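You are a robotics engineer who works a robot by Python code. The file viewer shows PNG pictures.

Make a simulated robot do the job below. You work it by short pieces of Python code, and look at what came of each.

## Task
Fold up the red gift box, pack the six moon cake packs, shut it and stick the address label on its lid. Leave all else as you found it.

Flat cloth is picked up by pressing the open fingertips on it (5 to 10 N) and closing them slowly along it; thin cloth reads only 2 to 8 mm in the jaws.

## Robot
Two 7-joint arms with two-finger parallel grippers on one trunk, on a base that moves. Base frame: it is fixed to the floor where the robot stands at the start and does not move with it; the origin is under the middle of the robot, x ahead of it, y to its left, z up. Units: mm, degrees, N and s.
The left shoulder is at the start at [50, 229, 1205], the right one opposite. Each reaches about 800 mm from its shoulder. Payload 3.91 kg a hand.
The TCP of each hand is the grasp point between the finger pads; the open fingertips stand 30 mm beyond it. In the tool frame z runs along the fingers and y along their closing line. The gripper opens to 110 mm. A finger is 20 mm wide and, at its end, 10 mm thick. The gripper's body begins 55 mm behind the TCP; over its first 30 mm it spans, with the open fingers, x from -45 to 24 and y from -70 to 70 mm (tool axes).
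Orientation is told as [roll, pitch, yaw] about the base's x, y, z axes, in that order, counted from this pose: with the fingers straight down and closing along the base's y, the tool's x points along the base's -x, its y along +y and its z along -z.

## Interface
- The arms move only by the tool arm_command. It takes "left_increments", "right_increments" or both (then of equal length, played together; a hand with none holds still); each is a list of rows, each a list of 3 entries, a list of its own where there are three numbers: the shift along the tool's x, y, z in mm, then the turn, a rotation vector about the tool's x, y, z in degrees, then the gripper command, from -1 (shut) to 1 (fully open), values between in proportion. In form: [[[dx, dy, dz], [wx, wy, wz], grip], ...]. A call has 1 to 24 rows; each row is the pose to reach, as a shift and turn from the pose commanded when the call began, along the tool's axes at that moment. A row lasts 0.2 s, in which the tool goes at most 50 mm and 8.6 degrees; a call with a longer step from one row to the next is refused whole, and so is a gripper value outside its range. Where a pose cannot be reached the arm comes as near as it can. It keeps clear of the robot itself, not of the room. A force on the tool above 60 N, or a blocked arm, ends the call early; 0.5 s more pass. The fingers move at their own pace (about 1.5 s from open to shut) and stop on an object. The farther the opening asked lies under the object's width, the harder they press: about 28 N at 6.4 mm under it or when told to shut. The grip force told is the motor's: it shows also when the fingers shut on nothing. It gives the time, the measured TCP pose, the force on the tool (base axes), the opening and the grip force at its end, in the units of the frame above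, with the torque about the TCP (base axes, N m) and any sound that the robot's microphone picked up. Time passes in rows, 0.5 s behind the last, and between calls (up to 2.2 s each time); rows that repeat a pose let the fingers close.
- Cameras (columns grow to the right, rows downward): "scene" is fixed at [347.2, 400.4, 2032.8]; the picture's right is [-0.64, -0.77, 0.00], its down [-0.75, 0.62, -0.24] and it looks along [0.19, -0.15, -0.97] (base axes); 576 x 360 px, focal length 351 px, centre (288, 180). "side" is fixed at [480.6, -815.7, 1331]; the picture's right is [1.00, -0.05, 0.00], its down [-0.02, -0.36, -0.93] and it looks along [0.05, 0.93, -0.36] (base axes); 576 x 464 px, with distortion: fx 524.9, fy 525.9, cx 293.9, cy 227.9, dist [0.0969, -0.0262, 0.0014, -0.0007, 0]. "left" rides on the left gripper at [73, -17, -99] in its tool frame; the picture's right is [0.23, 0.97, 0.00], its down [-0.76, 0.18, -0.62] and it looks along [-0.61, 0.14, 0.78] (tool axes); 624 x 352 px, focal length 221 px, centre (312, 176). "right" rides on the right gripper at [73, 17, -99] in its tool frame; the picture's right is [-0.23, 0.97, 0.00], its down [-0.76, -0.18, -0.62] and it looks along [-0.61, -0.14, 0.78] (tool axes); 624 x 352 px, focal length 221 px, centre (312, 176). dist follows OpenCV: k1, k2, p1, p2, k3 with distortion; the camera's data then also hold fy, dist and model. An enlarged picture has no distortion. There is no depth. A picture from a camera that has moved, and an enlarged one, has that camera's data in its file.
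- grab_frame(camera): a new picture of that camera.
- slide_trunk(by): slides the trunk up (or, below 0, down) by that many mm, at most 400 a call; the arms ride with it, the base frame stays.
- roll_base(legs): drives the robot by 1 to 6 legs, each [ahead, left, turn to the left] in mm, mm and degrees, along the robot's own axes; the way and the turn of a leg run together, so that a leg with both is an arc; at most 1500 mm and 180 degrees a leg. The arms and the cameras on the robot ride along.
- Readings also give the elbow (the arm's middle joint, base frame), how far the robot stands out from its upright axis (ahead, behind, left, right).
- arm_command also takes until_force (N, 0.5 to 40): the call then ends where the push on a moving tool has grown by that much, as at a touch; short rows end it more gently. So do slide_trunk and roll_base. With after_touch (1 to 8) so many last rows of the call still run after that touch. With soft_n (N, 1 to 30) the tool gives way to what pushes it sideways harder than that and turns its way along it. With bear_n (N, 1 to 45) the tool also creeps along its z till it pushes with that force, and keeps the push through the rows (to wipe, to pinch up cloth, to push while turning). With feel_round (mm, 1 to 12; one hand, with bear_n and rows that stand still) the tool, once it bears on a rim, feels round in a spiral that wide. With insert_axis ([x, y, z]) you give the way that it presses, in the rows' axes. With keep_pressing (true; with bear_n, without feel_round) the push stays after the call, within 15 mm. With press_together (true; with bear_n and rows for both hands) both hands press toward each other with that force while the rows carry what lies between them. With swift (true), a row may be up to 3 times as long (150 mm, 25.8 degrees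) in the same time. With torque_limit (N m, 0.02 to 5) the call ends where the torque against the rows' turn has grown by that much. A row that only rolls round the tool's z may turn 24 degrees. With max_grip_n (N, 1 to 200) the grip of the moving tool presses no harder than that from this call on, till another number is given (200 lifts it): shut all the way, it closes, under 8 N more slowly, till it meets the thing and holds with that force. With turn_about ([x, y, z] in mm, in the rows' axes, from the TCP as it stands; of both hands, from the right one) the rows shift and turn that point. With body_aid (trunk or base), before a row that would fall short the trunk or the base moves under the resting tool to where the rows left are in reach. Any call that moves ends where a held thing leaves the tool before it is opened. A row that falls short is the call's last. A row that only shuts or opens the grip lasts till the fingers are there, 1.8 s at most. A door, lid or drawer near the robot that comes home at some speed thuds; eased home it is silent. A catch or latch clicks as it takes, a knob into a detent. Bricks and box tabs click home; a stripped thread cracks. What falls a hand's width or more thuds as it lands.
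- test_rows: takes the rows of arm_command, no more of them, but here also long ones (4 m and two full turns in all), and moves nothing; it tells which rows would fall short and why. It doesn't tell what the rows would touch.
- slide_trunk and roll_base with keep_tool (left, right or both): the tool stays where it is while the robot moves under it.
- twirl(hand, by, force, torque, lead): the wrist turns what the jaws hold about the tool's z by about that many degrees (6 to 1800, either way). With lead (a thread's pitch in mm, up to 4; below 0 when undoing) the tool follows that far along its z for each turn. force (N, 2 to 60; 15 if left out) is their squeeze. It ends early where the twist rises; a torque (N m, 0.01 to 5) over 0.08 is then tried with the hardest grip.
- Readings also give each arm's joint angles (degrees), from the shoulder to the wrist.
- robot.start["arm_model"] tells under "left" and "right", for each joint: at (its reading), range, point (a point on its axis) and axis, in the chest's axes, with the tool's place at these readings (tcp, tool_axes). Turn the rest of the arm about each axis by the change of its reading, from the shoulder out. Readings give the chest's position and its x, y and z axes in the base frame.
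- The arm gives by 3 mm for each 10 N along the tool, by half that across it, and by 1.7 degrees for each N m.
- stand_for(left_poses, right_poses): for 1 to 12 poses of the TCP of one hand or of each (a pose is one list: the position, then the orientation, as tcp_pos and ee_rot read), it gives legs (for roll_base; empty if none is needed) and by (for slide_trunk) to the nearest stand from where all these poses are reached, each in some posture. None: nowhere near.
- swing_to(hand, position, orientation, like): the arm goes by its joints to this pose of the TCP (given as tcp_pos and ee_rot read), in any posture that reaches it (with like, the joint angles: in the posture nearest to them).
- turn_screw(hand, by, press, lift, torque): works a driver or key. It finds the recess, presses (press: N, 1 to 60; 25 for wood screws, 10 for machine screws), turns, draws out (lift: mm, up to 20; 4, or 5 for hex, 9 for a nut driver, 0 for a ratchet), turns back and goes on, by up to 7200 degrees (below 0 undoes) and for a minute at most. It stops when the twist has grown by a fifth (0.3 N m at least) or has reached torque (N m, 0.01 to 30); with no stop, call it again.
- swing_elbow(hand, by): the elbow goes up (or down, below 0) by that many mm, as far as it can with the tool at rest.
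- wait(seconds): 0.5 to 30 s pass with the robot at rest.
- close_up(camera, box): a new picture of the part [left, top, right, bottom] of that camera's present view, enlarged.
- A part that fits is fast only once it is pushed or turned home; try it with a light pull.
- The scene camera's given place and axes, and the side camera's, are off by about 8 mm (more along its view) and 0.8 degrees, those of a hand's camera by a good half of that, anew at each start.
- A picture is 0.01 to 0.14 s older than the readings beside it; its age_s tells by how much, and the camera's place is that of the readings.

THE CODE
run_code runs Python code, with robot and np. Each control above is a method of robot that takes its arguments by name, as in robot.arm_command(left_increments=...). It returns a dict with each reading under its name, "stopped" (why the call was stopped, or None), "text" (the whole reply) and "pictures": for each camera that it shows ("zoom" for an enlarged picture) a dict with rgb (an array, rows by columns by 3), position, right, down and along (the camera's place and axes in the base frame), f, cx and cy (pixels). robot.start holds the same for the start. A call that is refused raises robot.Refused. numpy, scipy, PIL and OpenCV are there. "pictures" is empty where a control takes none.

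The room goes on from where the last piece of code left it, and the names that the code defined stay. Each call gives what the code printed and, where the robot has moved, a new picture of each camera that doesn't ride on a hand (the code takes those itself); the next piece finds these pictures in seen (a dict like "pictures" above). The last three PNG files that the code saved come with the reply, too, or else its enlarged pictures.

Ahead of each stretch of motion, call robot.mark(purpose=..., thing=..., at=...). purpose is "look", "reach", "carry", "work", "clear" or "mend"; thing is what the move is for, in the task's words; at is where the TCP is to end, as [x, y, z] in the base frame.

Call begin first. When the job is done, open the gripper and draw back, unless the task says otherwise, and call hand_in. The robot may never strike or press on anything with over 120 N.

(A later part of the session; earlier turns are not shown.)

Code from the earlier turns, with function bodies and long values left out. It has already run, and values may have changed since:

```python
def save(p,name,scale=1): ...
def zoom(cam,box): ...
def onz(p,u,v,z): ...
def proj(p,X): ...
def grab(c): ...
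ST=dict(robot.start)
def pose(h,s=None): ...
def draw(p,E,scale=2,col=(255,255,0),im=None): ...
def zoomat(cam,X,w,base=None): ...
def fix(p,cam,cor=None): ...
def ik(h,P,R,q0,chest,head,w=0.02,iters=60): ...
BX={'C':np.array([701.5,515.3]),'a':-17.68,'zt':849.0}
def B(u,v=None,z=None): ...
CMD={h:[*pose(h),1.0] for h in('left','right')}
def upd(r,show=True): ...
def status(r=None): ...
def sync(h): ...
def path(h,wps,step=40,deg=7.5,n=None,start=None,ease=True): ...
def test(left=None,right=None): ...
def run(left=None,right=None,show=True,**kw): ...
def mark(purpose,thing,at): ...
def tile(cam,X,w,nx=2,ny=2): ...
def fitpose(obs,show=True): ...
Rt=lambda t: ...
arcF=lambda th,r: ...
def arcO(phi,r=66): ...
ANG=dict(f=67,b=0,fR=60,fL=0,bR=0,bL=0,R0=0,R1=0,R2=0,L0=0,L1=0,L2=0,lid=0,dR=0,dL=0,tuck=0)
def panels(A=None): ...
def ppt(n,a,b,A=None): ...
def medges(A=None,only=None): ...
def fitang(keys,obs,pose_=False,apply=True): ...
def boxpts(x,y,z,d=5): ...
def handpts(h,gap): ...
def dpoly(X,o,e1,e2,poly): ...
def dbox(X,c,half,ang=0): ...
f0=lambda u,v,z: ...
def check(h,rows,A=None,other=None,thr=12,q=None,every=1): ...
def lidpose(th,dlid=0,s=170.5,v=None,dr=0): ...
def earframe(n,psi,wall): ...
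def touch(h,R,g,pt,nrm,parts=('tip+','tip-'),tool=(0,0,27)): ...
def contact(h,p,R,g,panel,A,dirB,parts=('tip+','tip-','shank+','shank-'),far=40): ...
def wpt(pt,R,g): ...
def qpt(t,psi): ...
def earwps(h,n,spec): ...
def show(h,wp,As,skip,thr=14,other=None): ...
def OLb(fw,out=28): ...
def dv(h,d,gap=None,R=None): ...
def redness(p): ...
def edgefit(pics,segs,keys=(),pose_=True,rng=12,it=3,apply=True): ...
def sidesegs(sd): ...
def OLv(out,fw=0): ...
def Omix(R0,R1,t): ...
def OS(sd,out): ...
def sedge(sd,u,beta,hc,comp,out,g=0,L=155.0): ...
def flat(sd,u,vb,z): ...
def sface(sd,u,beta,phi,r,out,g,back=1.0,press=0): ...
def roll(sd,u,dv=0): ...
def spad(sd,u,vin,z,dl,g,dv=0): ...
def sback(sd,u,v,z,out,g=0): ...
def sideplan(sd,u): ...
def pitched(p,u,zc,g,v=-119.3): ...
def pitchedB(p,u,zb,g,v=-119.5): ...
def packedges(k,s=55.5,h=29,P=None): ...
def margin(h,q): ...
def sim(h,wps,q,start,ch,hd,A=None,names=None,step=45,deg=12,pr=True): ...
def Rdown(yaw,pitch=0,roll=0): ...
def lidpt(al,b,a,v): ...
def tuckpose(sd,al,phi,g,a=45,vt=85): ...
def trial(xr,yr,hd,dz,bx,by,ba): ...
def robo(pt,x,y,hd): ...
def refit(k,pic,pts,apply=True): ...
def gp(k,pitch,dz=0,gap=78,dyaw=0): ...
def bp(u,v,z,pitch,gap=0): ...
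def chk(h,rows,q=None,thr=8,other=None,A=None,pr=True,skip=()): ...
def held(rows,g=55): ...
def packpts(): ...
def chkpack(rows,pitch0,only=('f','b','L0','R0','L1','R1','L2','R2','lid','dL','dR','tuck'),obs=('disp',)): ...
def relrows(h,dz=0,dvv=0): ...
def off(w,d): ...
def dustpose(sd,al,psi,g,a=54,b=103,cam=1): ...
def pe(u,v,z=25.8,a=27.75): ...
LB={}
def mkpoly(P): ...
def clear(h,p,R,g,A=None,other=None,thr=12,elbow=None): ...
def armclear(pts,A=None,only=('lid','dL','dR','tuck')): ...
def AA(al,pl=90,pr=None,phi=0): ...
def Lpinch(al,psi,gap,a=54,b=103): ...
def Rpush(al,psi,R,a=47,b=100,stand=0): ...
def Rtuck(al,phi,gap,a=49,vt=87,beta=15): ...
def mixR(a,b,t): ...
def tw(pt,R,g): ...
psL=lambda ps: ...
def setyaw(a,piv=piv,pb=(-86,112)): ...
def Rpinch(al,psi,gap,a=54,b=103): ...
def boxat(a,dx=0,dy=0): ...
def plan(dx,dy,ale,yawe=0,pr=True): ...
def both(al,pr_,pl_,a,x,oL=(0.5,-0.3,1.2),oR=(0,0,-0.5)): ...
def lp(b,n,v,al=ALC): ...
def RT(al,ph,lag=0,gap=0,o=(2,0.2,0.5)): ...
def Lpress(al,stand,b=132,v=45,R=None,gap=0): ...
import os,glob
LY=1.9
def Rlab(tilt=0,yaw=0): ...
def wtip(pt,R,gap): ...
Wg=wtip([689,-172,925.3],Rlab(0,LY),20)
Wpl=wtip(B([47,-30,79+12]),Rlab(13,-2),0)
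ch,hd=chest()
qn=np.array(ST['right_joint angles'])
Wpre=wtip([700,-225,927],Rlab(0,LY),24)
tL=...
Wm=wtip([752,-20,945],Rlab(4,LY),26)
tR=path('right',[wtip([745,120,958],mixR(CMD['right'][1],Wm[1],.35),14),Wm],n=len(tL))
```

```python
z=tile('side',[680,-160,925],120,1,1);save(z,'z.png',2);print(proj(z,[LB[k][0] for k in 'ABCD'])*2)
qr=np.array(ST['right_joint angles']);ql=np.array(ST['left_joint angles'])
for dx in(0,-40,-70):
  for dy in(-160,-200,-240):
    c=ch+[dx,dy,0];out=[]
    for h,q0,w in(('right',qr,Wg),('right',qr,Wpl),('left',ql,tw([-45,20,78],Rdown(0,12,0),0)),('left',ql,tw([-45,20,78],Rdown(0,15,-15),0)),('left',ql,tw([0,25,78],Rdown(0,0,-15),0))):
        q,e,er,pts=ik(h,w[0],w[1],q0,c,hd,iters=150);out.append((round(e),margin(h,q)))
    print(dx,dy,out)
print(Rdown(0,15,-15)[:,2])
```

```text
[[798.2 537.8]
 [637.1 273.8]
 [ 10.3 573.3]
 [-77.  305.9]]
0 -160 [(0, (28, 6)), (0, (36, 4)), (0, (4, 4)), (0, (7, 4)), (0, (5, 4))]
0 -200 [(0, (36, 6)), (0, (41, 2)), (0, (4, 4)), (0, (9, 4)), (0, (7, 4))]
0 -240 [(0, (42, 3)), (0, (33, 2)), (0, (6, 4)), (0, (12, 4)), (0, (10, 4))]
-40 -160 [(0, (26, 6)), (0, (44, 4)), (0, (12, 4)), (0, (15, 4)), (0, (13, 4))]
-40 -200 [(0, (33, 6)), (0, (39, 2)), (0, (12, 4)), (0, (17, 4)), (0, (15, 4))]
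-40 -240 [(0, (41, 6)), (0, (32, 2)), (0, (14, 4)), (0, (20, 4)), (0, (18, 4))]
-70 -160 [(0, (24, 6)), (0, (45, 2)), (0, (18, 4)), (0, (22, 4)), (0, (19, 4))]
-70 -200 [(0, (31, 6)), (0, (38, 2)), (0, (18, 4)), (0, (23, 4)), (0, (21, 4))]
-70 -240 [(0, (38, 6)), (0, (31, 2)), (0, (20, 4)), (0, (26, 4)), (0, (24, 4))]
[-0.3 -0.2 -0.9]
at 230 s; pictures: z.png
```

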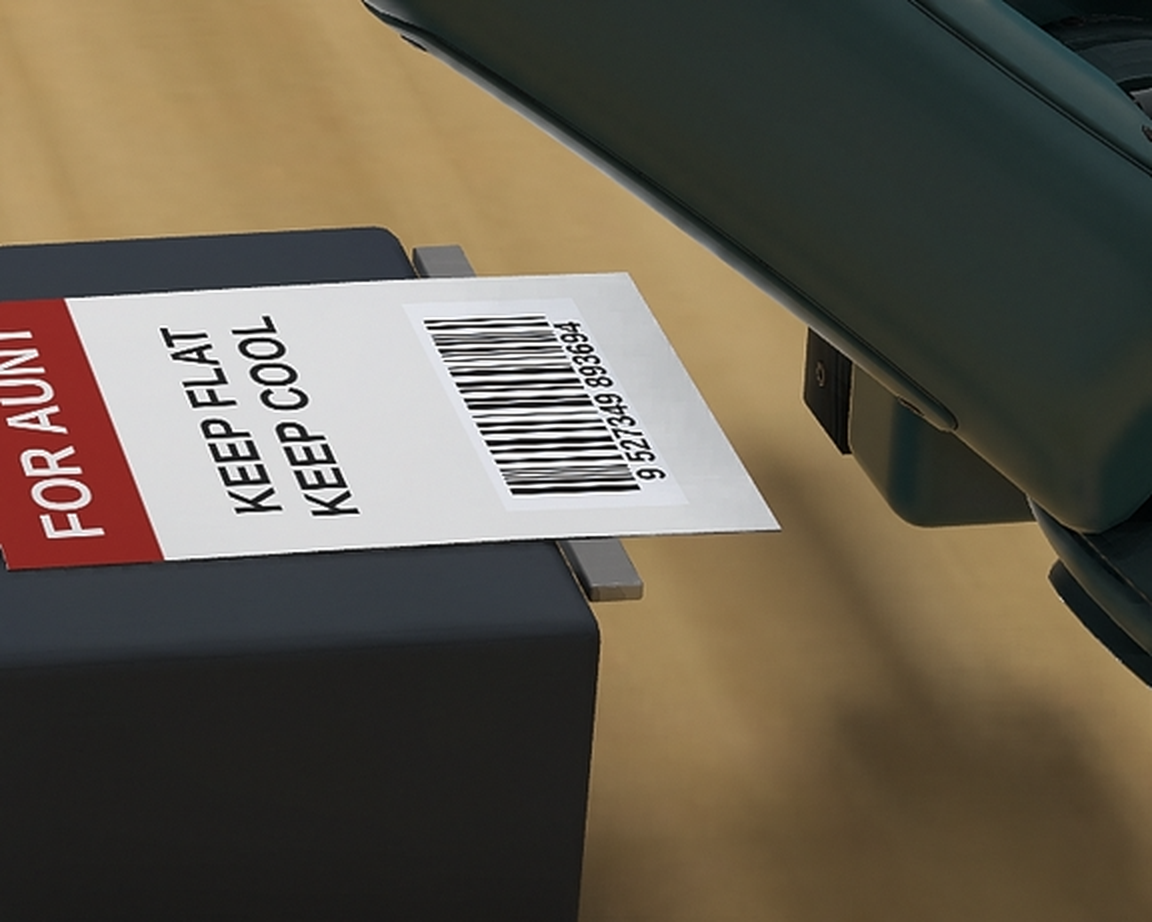

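```python
Rw=Rdown(0,6,-6)
Ww=tw([10,62,135],Rw,0)
tL=path('left',[dv('left',[0,0,22]),Ww],step=26)
tR=path('right',[wtip([784,-20,944],Rlab(1,LY),26)],n=len(tL))
if test(left=tL,right=tR):
    mark('clear','lid of the gift box',Ww[0])
    r=run(left=tL,right=tR)
    pl=fix(grab('left'),'left');save(draw(pl,medges(AA(0,89,89,90),['lid','L1','R1','f']),2),'l0.png')
    mark('reach','address label',CMD['right'][0]+[-45,-160,0])
    r=robot.roll_base(legs=[[-45,-160,0]],keep_tool='left');upd(r,False);sync('left');sync('right');status(r);print(ST['robot x, y, heading'],pose('right')[0])
    save(grab('right'),'r.png',2)
    zs=tile('side',B([0,-100,70]),150,2,2);save(zs,'zs.png')
```

```text
test(4): every row is in reach
t 231.6 stopped: None
  left tcpB [ 12.   64.9 165. ] err [-1.1 -0.2  0.3] dR0.2 F_B [-0.2  0.4  0.1] T [0.02, 0.0, -0.02] gap 0.2 21.8 q [90, 41, -90, 131, 95, -84, -91]
  right tcpB [ 131.5 -374.    94.2] err [ 0.1  0.5 -0.3] dR0.4 F_B [-0.2 -0.6  0.8] T [0.0, -0.02, 0.02] gap 25.9 0.2 q [62, 64, -101, 62, 3, 93, -38]
  > left joints allow a turn about the tool's z of: [80.0, -260.0]
  > right joints allow a turn about the tool's z of: [220.0, -140.0]
t 235.6 stopped: None
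  left tcpB [ 13.8  66.8 165.1] err [0. 0. 0.] dR0.0 F_B [ 0.6  0.6 -0.7] T [0.02, -0.01, 0.0] gap 0.2 21.9 q [88, 70, -89, 125, 97, -88, -126]
  right tcpB [  87.9 -533.4   93.2] err [0. 0. 0.] dR0.0 F_B [-0.2  0.1  0. ] T [-0.02, -0.01, 0.0] gap 25.9 0.0 q [62, 64, -101, 61, 3, 93, -39]
[322.8, 131.8, 0.4] [ 741.5 -208.9  943.2]
at 236 s; pictures: scene, side, l0.png, r.png, zs.png
```

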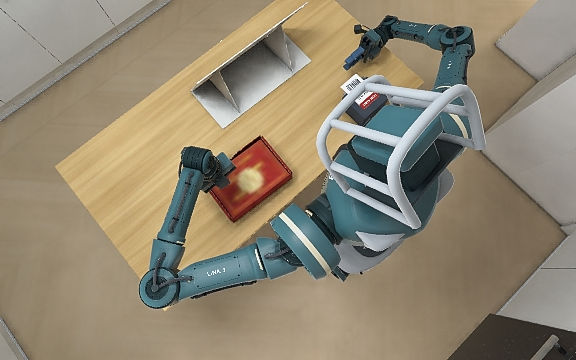

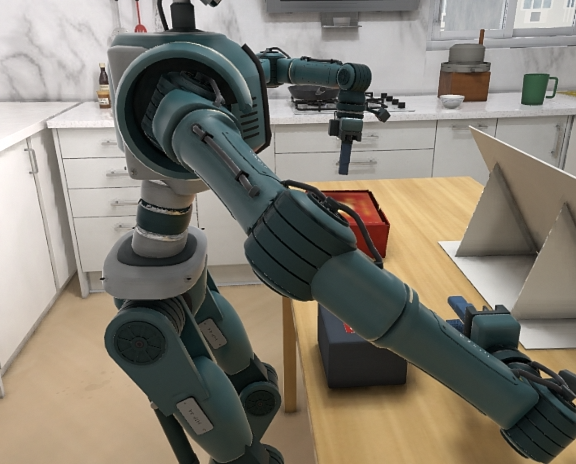

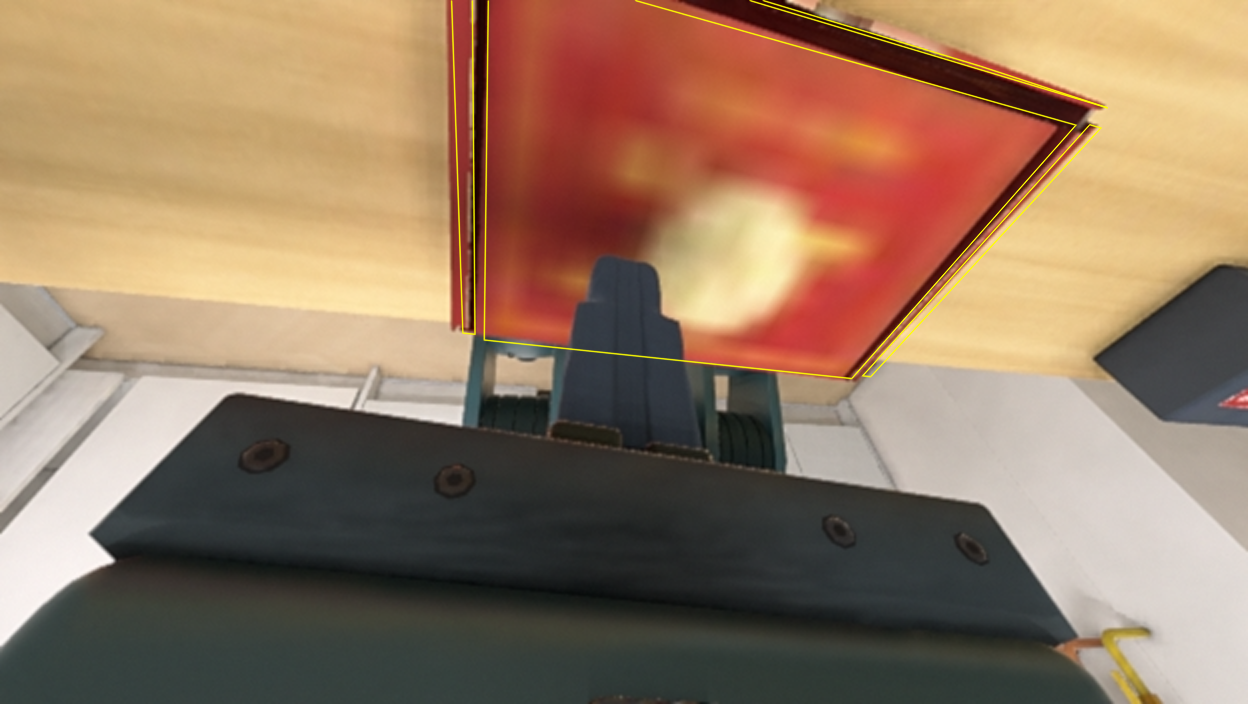

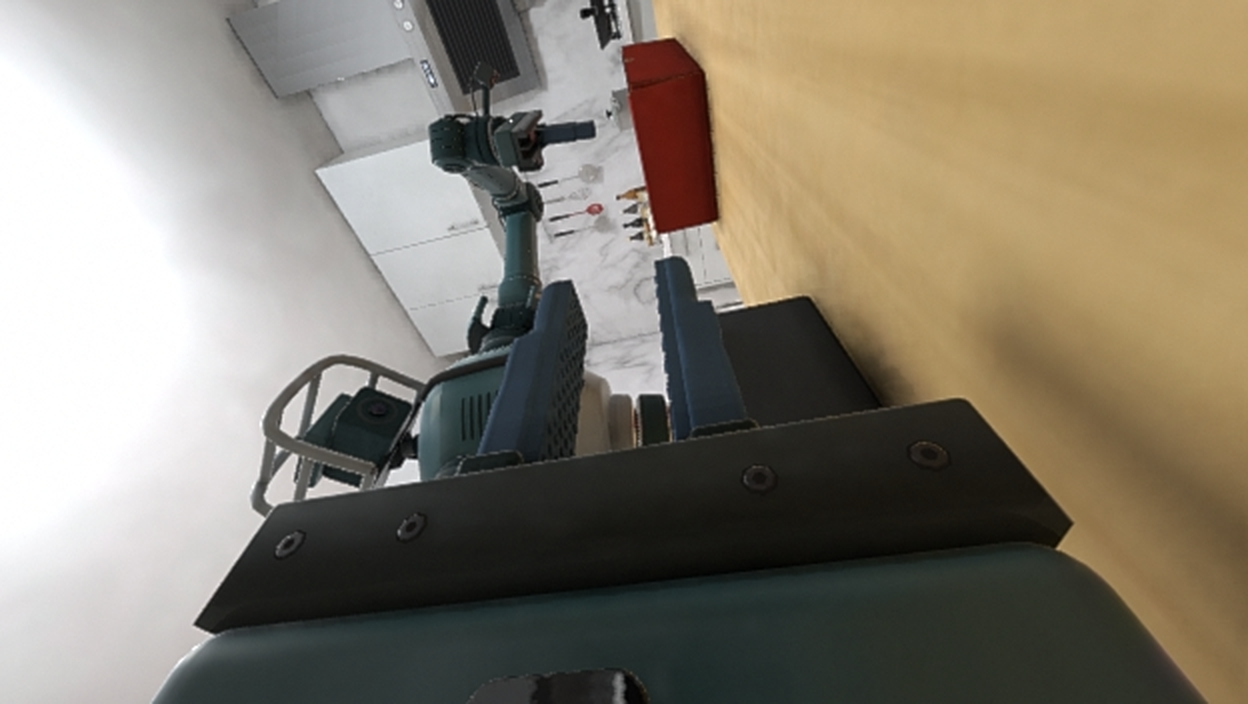

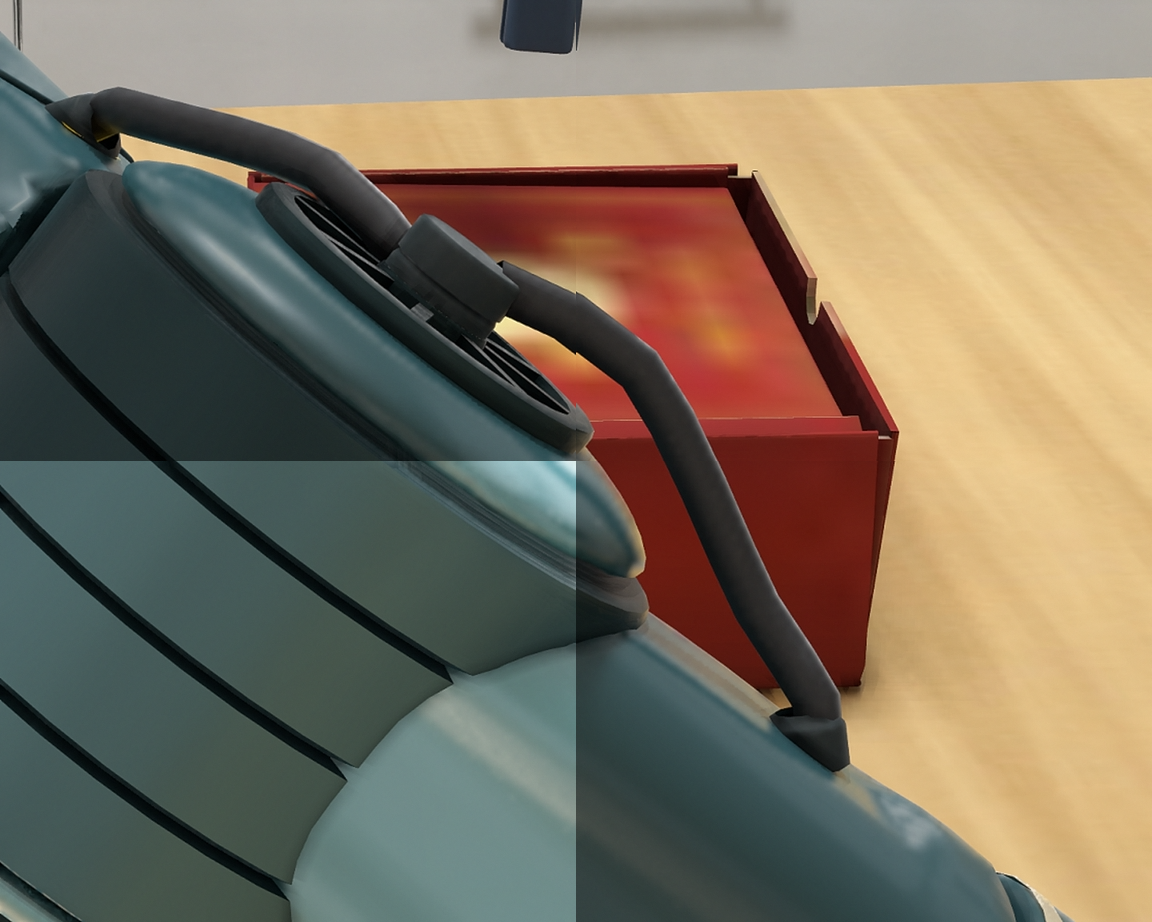

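```python
Wg=wtip([690.5,-170,925.5],Rlab(0,LY),20)
aR=path('right',[wtip([718,-173,927],Rlab(0,LY),26),Wg],step=18)
chk('right',aR,A=AA(0,89,89,90),thr=20)
if test(right=aR):
    mark('reach','address label',Wg[0])
    r=run(right=aR)
    P_,R_=pose('right');print('tip',P_+R_@[0,0,30],R_[:,1])
    LE=[(LB[a_][0],LB[b_][0]) for a_,b_ in('AB','BD','DC','CA')]
    zr=fix(zoom('right',[230,90,410,191.5]),'right');save(draw(zr,LE,2),'zr.png')
    zc=tile('scene',[670,-170,925],70,2,2);save(zc,'zc.png')
    zb=tile('scene',B([0,0,78]),110,2,2);save(draw(zb,medges(AA(-2,89,89,90),['lid','L1','R1','f','b']),1),'zb.png')
```

```text
r 4 rows e0 arm (34, 'fore', 'table', 2) lim (22, 6, 0) q [57, 69, -102, 71, 3, 89, -45] elb [-171, -704, 286] [((10.1, 3), ('shank+', 'disp')), ((11.1, 3), ('tip+', 'disp')), ((14.5, 3), ('shank-', 'disp')), ((15.3, 3), ('tip-', 'disp')), ((19.5, 3), ('body', 'table'))]
test(4): every row is in reach
t 236.9 stopped: None
  left tcpB [ 13.8  66.5 165.2] err [ 0.  -0.3  0.1] dR0.0 F_B [-0.9  0.1 -0.4] T [0.01, 0.0, -0.03] gap 0.2 21.8 q [88, 70, -89, 125, 97, -88, -126]
  right tcpB [  38.  -522.6   75.2] err [ 0.1  1.9 -0.3] dR0.2 F_B [-0.5  0.4  0.2] T [-0.01, -0.01, -0.03] gap 20.4 0.0 q [57, 70, -101, 72, 3, 89, -44]
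  > right joints allow a turn about the tool's z of: [230.0, -130.0]
tip [ 690.6 -168.1  925.1] [-0. -0. -1.]
at 237 s; pictures: scene, side, zr.png, zc.png, zb.png
```

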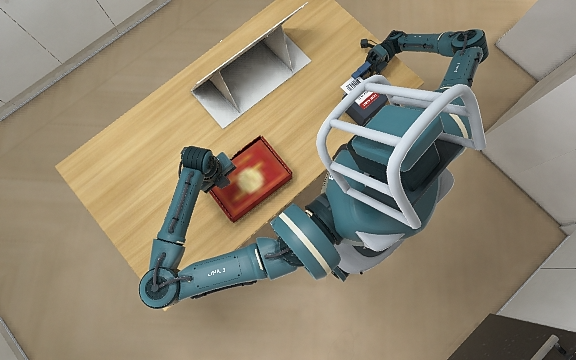

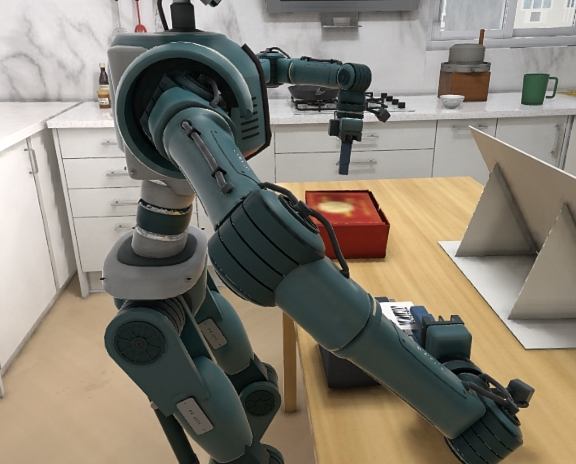

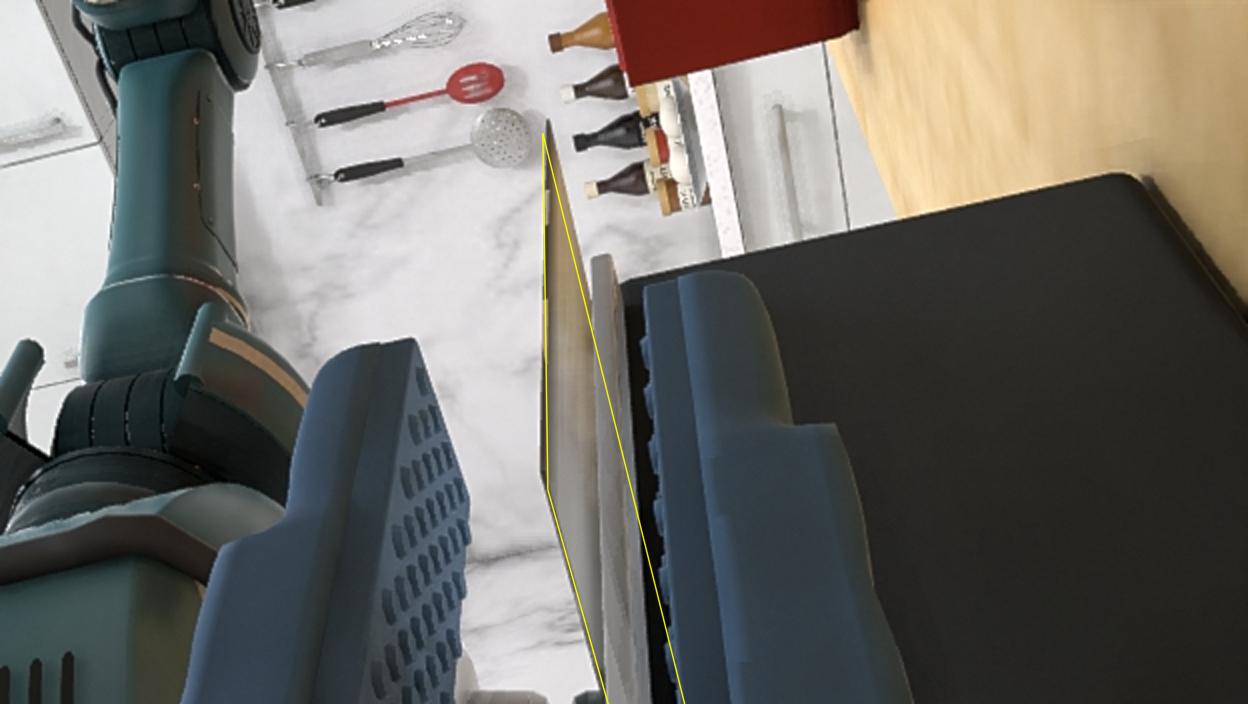

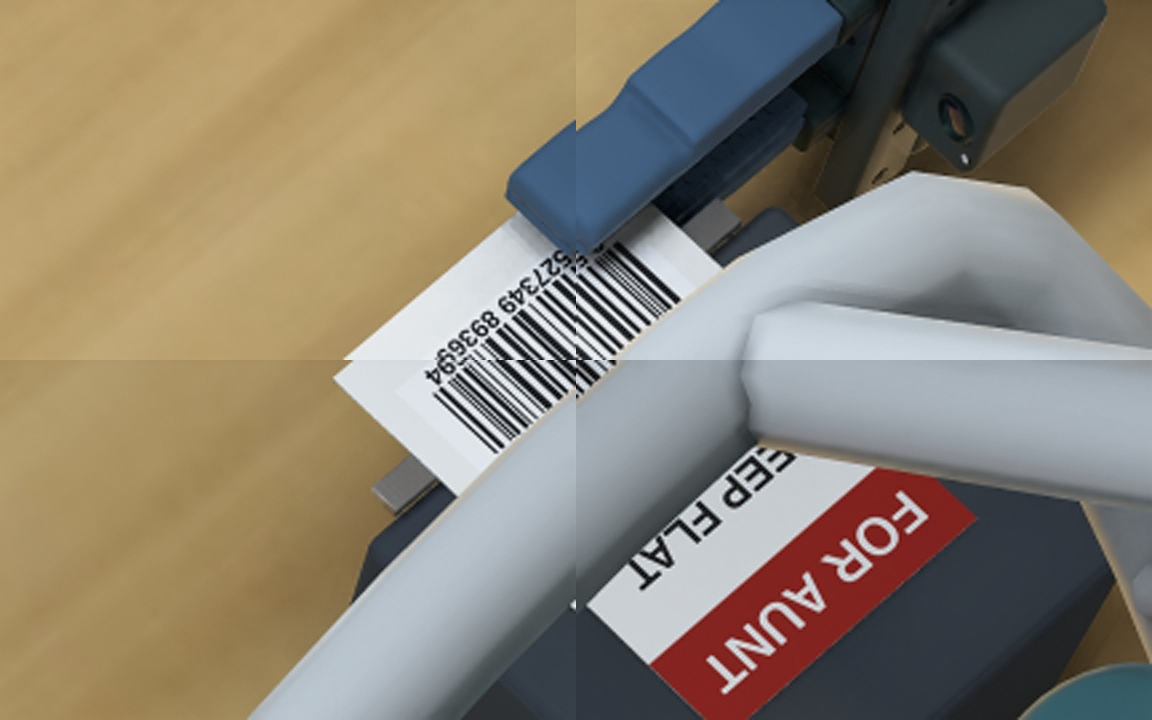

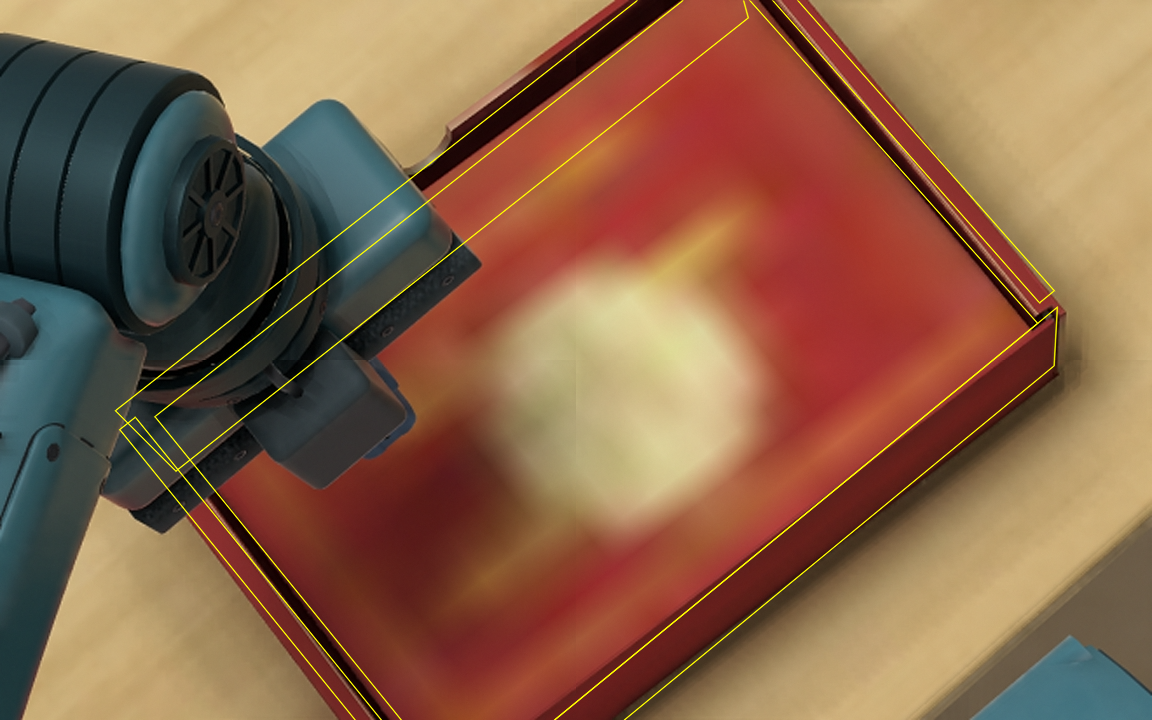

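```python
wc=[CMD['right'][0],CMD['right'][1],-1.0]
r=run(right=[wc],max_grip_n=20)
pR=[off(wc,d) for d in([2,0,3],[4.5,0,7],[7,0,11],[10,0,15],[13,0,19])]
mark('carry','address label',pR[-1][0])
r=run(right=pR,until_force=12)
zr=fix(zoom('right',[200,70,440,205.4]),'right');save(zr,'zr.png',2)
zc=tile('scene',[650,-170,925],80,1,1);save(zc,'zc.png',2)
```

```text
t 242.0 stopped: None
  left tcpB [ 13.7  66.5 165.2] err [-0.1 -0.3  0.1] dR0.0 F_B [-0.3 -1.2 -0.3] T [0.0, 0.0, 0.05] gap 0.2 22.3 q [88, 70, -89, 125, 97, -88, -126]
  right tcpB [  38.  -522.6   75.3] err [ 0.1  1.9 -0.2] dR0.2 F_B [ 0.2  0.3 -0.4] T [0.04, 0.0, -0.02] gap 0.5 6.9 q [57, 70, -101, 72, 3, 89, -44]
  > left_mean force: [0.03, -0.03, 0.05]
  > right_mean force: [-0.14, 0.03, -0.08]
  > right joints allow a turn about the tool's z of: [230.0, -130.0]
t 243.4 stopped: None
  left tcpB [ 13.7  66.5 165.2] err [-0.1 -0.3  0.1] dR0.0 F_B [ 0.4 -0.2 -1.6] T [0.03, 0.03, 0.05] gap 0.2 21.5 q [88, 70, -89, 125, 97, -88, -126]
  right tcpB [  49.8 -524.    95. ] err [-1.1  0.5  0.5] dR0.2 F_B [-0.1  0.8 -0.1] T [0.01, -0.01, 0.0] gap 0.5 7.1 q [59, 70, -100, 73, 2, 89, -41]
  > right joints allow a turn about the tool's z of: [220.0, -140.0]
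at 243 s; pictures: scene, side, zr.png, zc.png
```

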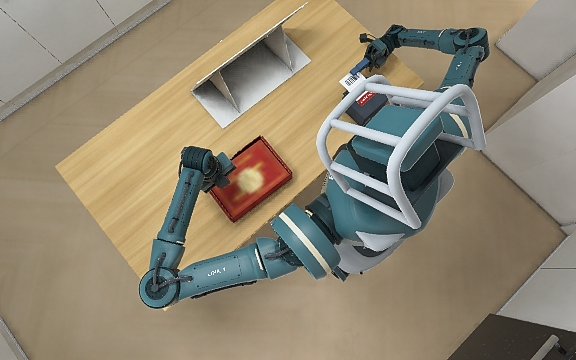

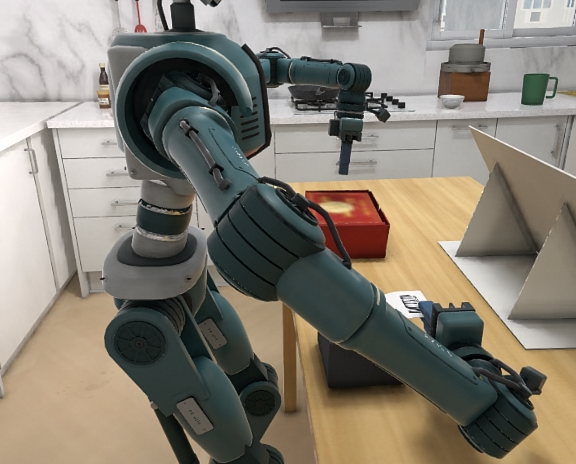

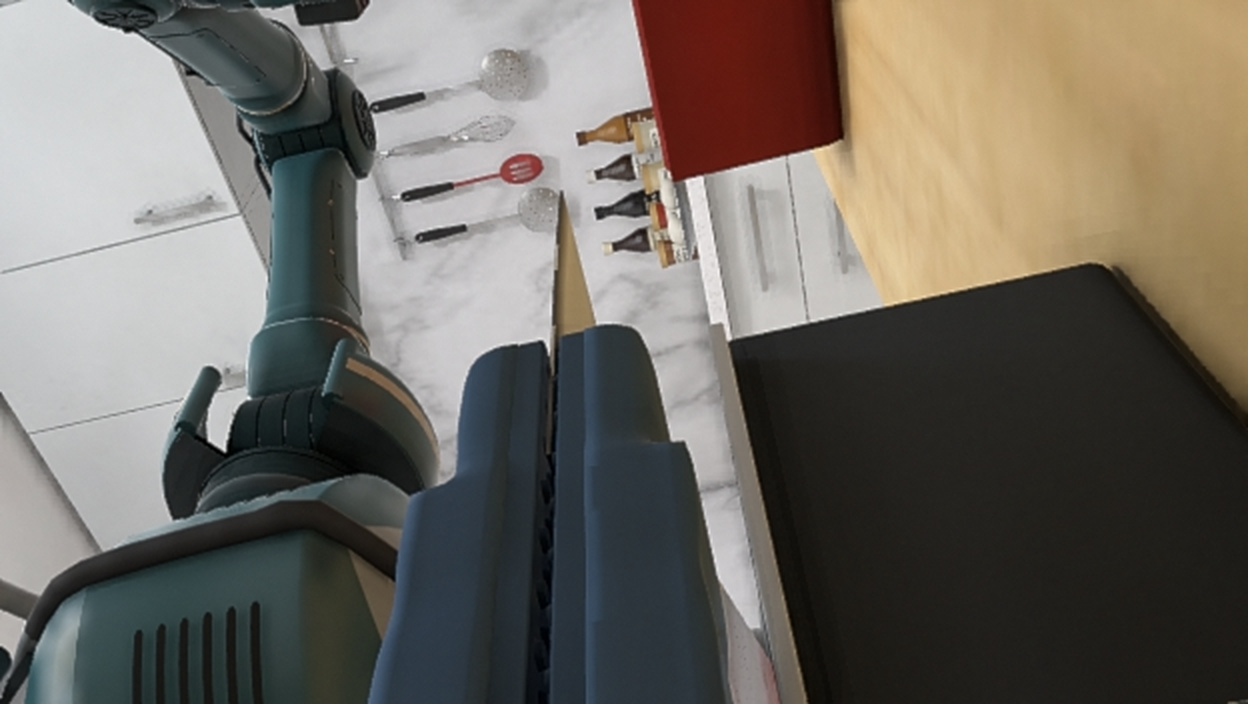

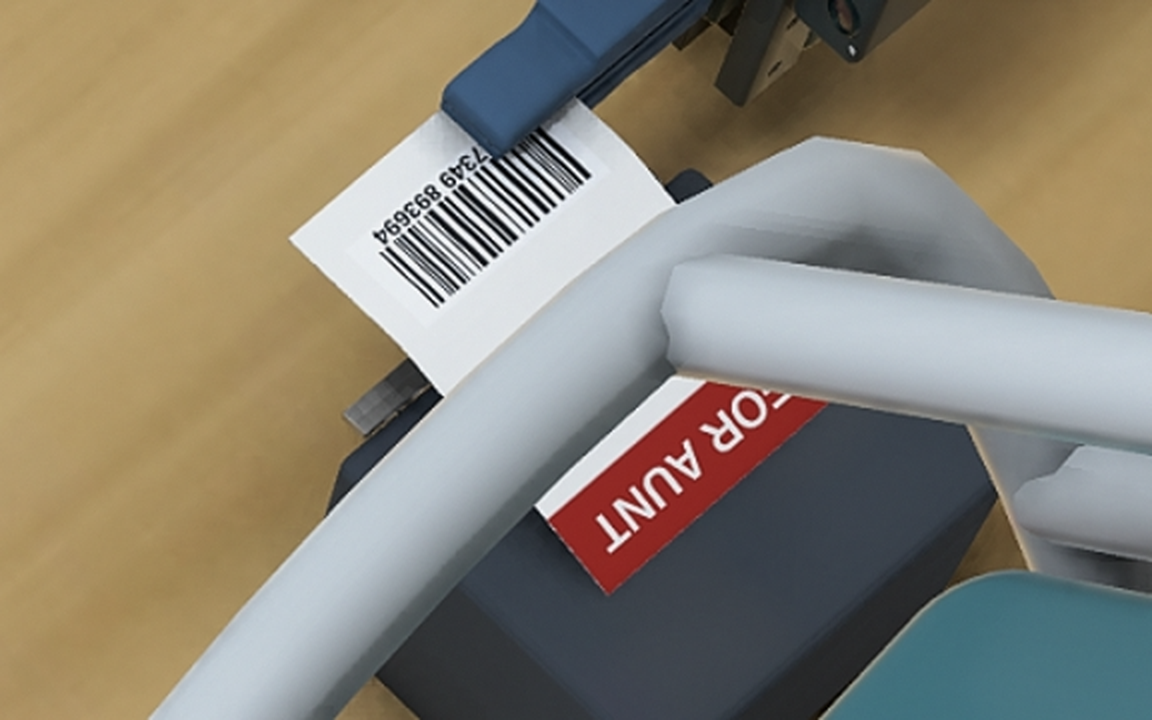

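```python
print('D',onz(zc,608/2,596/2,926),'B',onz(zc,289/2,238/2,945),'kink',onz(zc,375/2,315/2,945),'bar',onz(zc,343/2,414/2,925))
P_,R_=pose('right');print(P_+R_@[0,0,30])
zr=fix(zoom('right',[250,140,430,241.5]),'right');save(zr,'zr.png',2)
zl=fix(zoomat('left',[650,-160,935],104),'left');save(zl,'zl.png',2)
zs=tile('side',[680,-150,935],96,1,1);save(zs,'zs.png',2)
```

```text
D [ 596.7 -125.3  926. ] B [ 708.3 -121.8  945. ] kink [ 680.4 -123.7  945. ] bar [ 672.3 -110.1  925. ]
[ 702.4 -169.5  944.9]
at 243 s; pictures: zr.png, zl.png, zs.png
```

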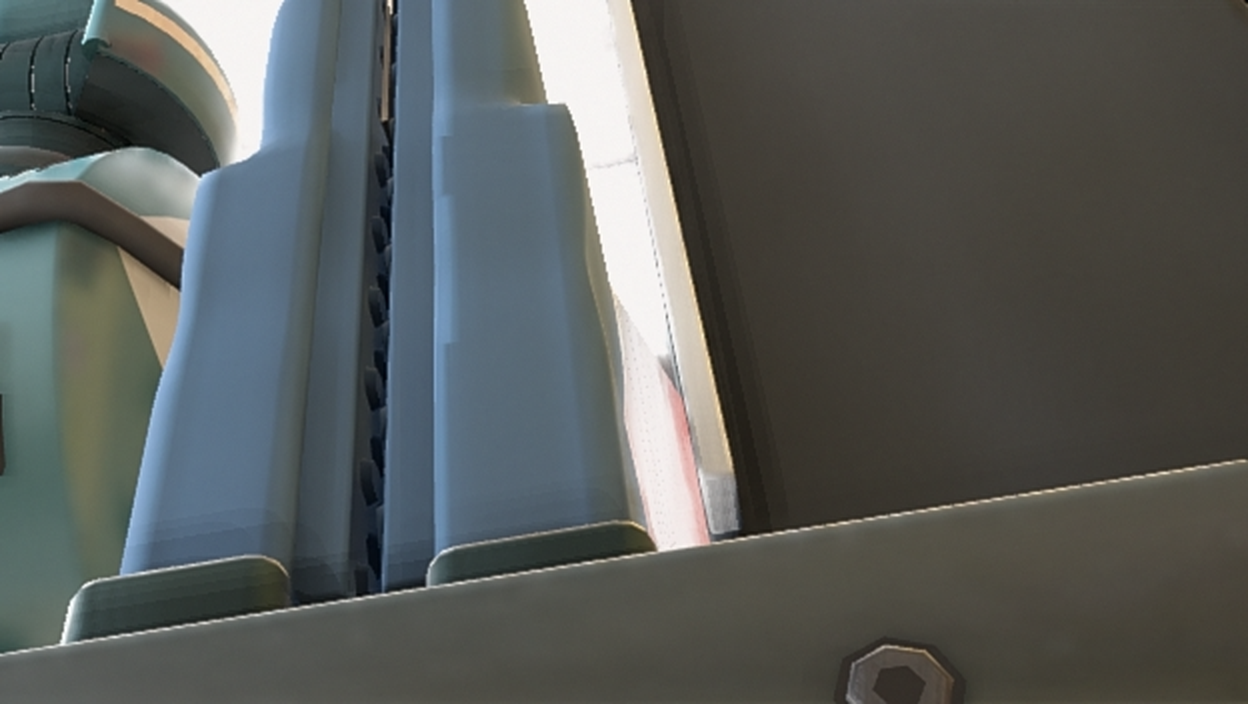

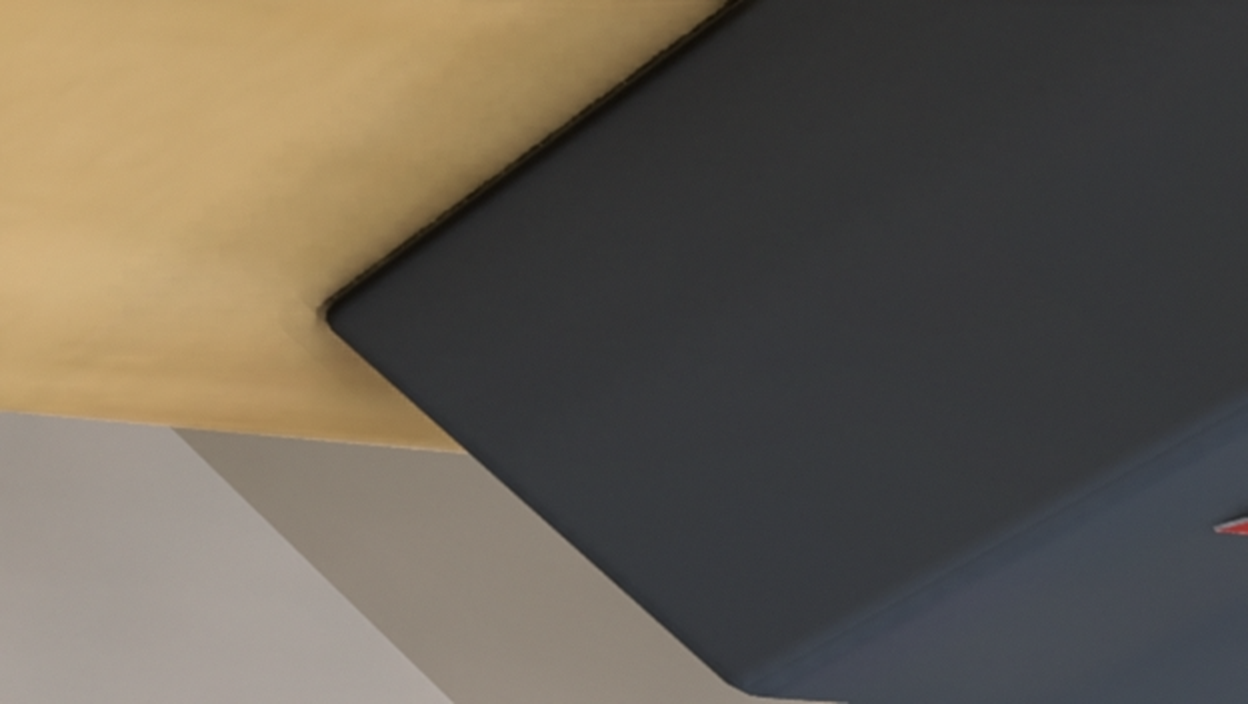

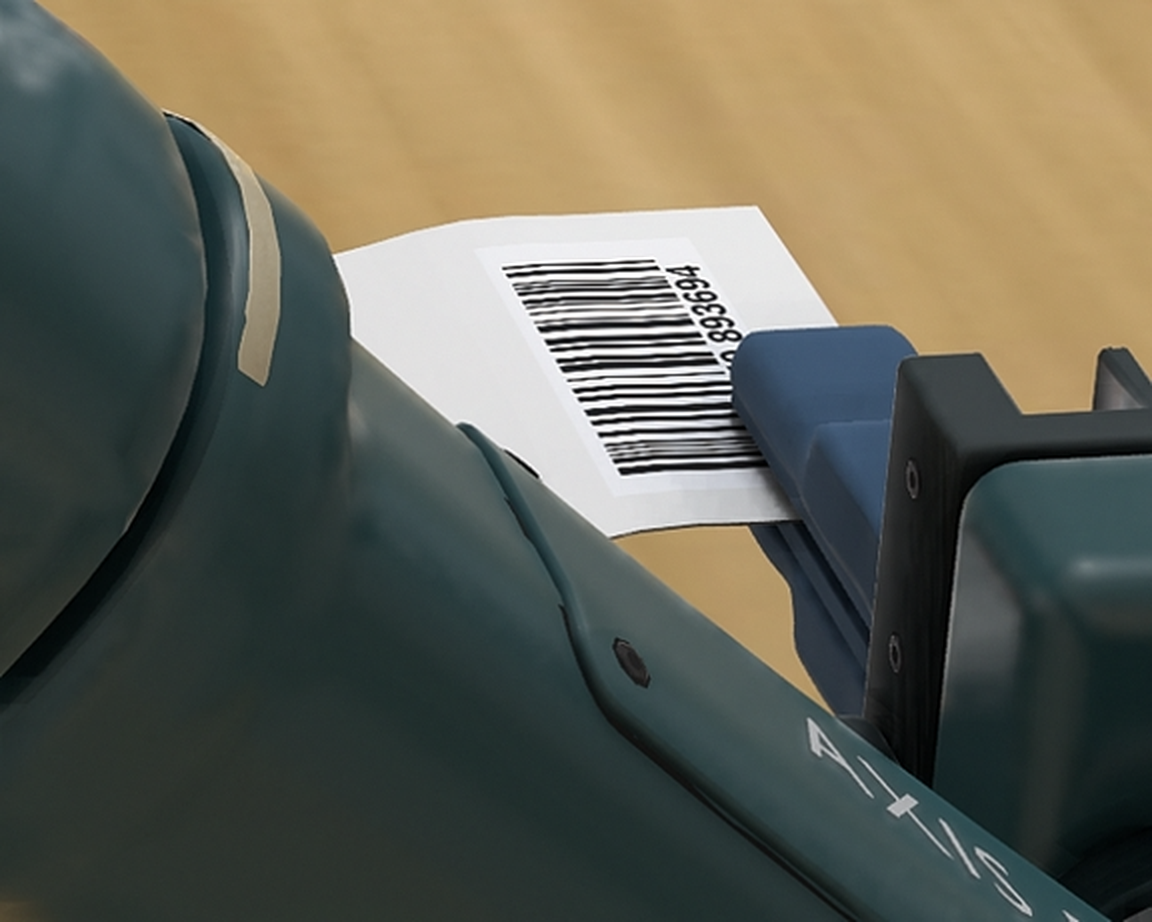

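```python
zb=tile('scene',B([0,0,78]),130,2,2);save(zb,'zb.png')
zs=tile('side',B([0,-60,60]),130,2,2);save(zs,'zs.png')
```

```text
at 243 s; pictures: zb.png, zs.png
```

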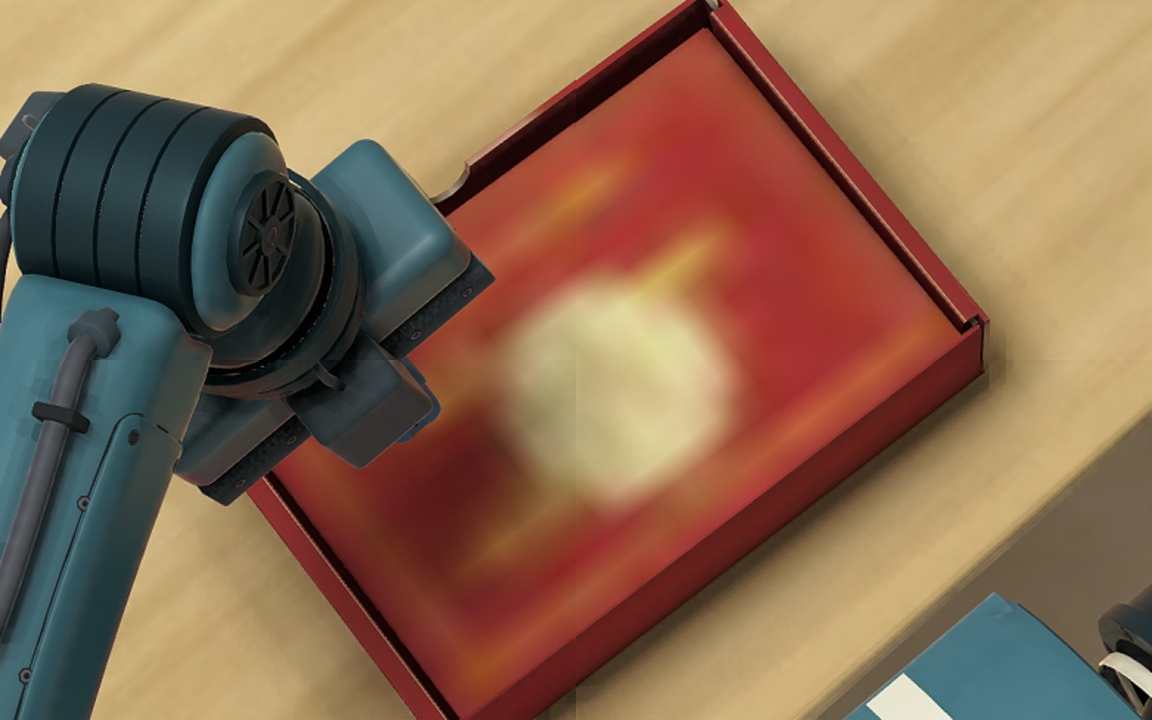

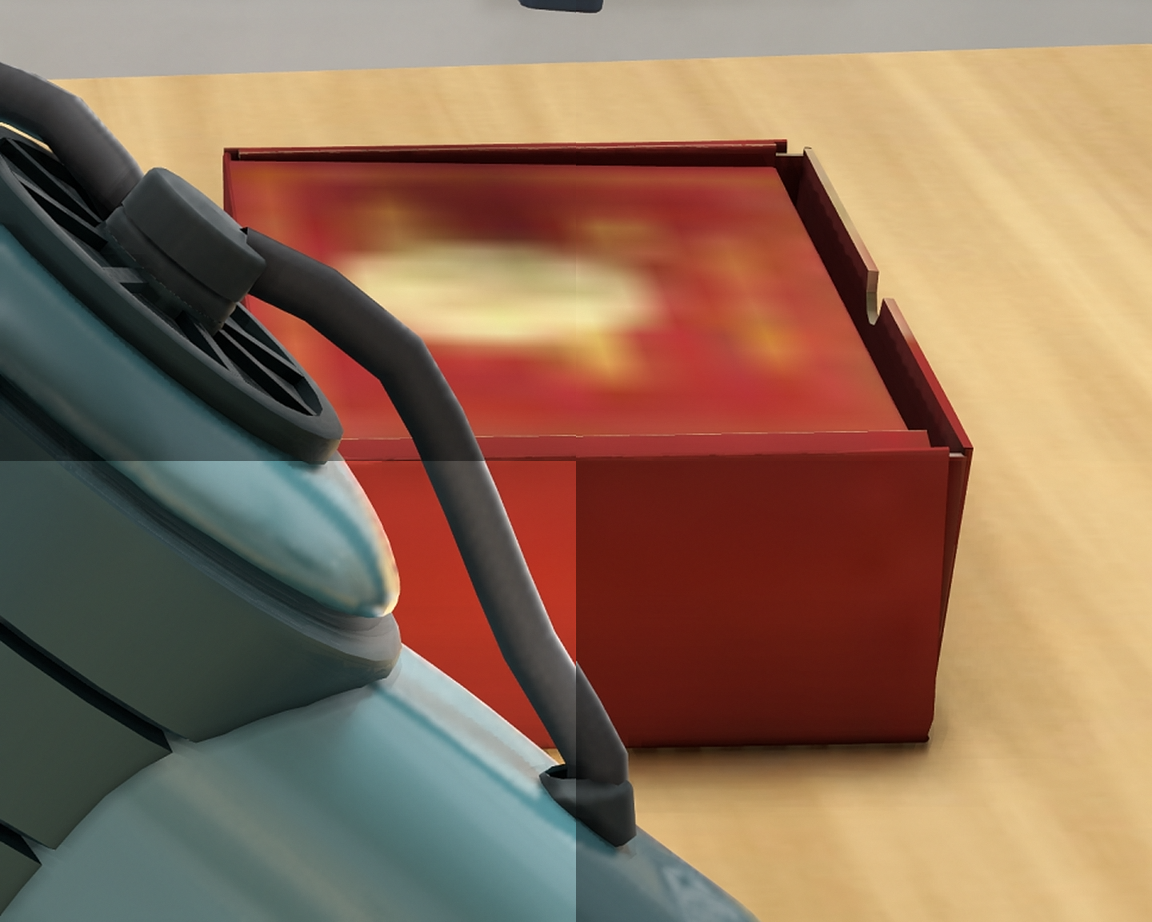

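```python
ANG.update(AA(-2,89,89,90))
obs=[(zb,705,29,'lid',-113,155),(zb,979,329,'b',-121,75.5),(zb,703,-2,'f',-121,74.5),(zs,777,167,'lid',113,155),(zs,232,162,'lid',113,0),(zs,807,150,'f',121,74.5),(zs,968,448,'f',-121,74.5),(zs,929,739,'base',79.5,-123.5),(zb,983,370,'base',-79.5,-123.5),
(zs,787,142,'L0',80.5,76.5),(zs,948,452,'R0',80.5,76.5),(zs,226,151,'L0',-80.5,76.5)]
fitang(['lid','f','b'],obs,True);print(BX,'alpha',180-ANG['b']-ANG['lid'])
save(draw(zb,medges(None,['lid','L1','R1','f','b']),1),'zb.png');save(draw(zs,medges(None,['lid','L0','R0','f','b']),1),'zs.png')
```

```text
{'lid': 91.7, 'f': 85.3, 'b': 89.9} pose [ 1.3  0.7 -2. ] res [0.4 1.3 1.8 0.8 0.3 0.8 0.4 0.4 0.8 1.3 1.8 1.3]
{'C': array([654.8, 325.3]), 'a': np.float64(-1.9632130051817842), 'zt': 850.0} alpha -1.586298366841774
at 243 s; pictures: zb.png, zs.png
```

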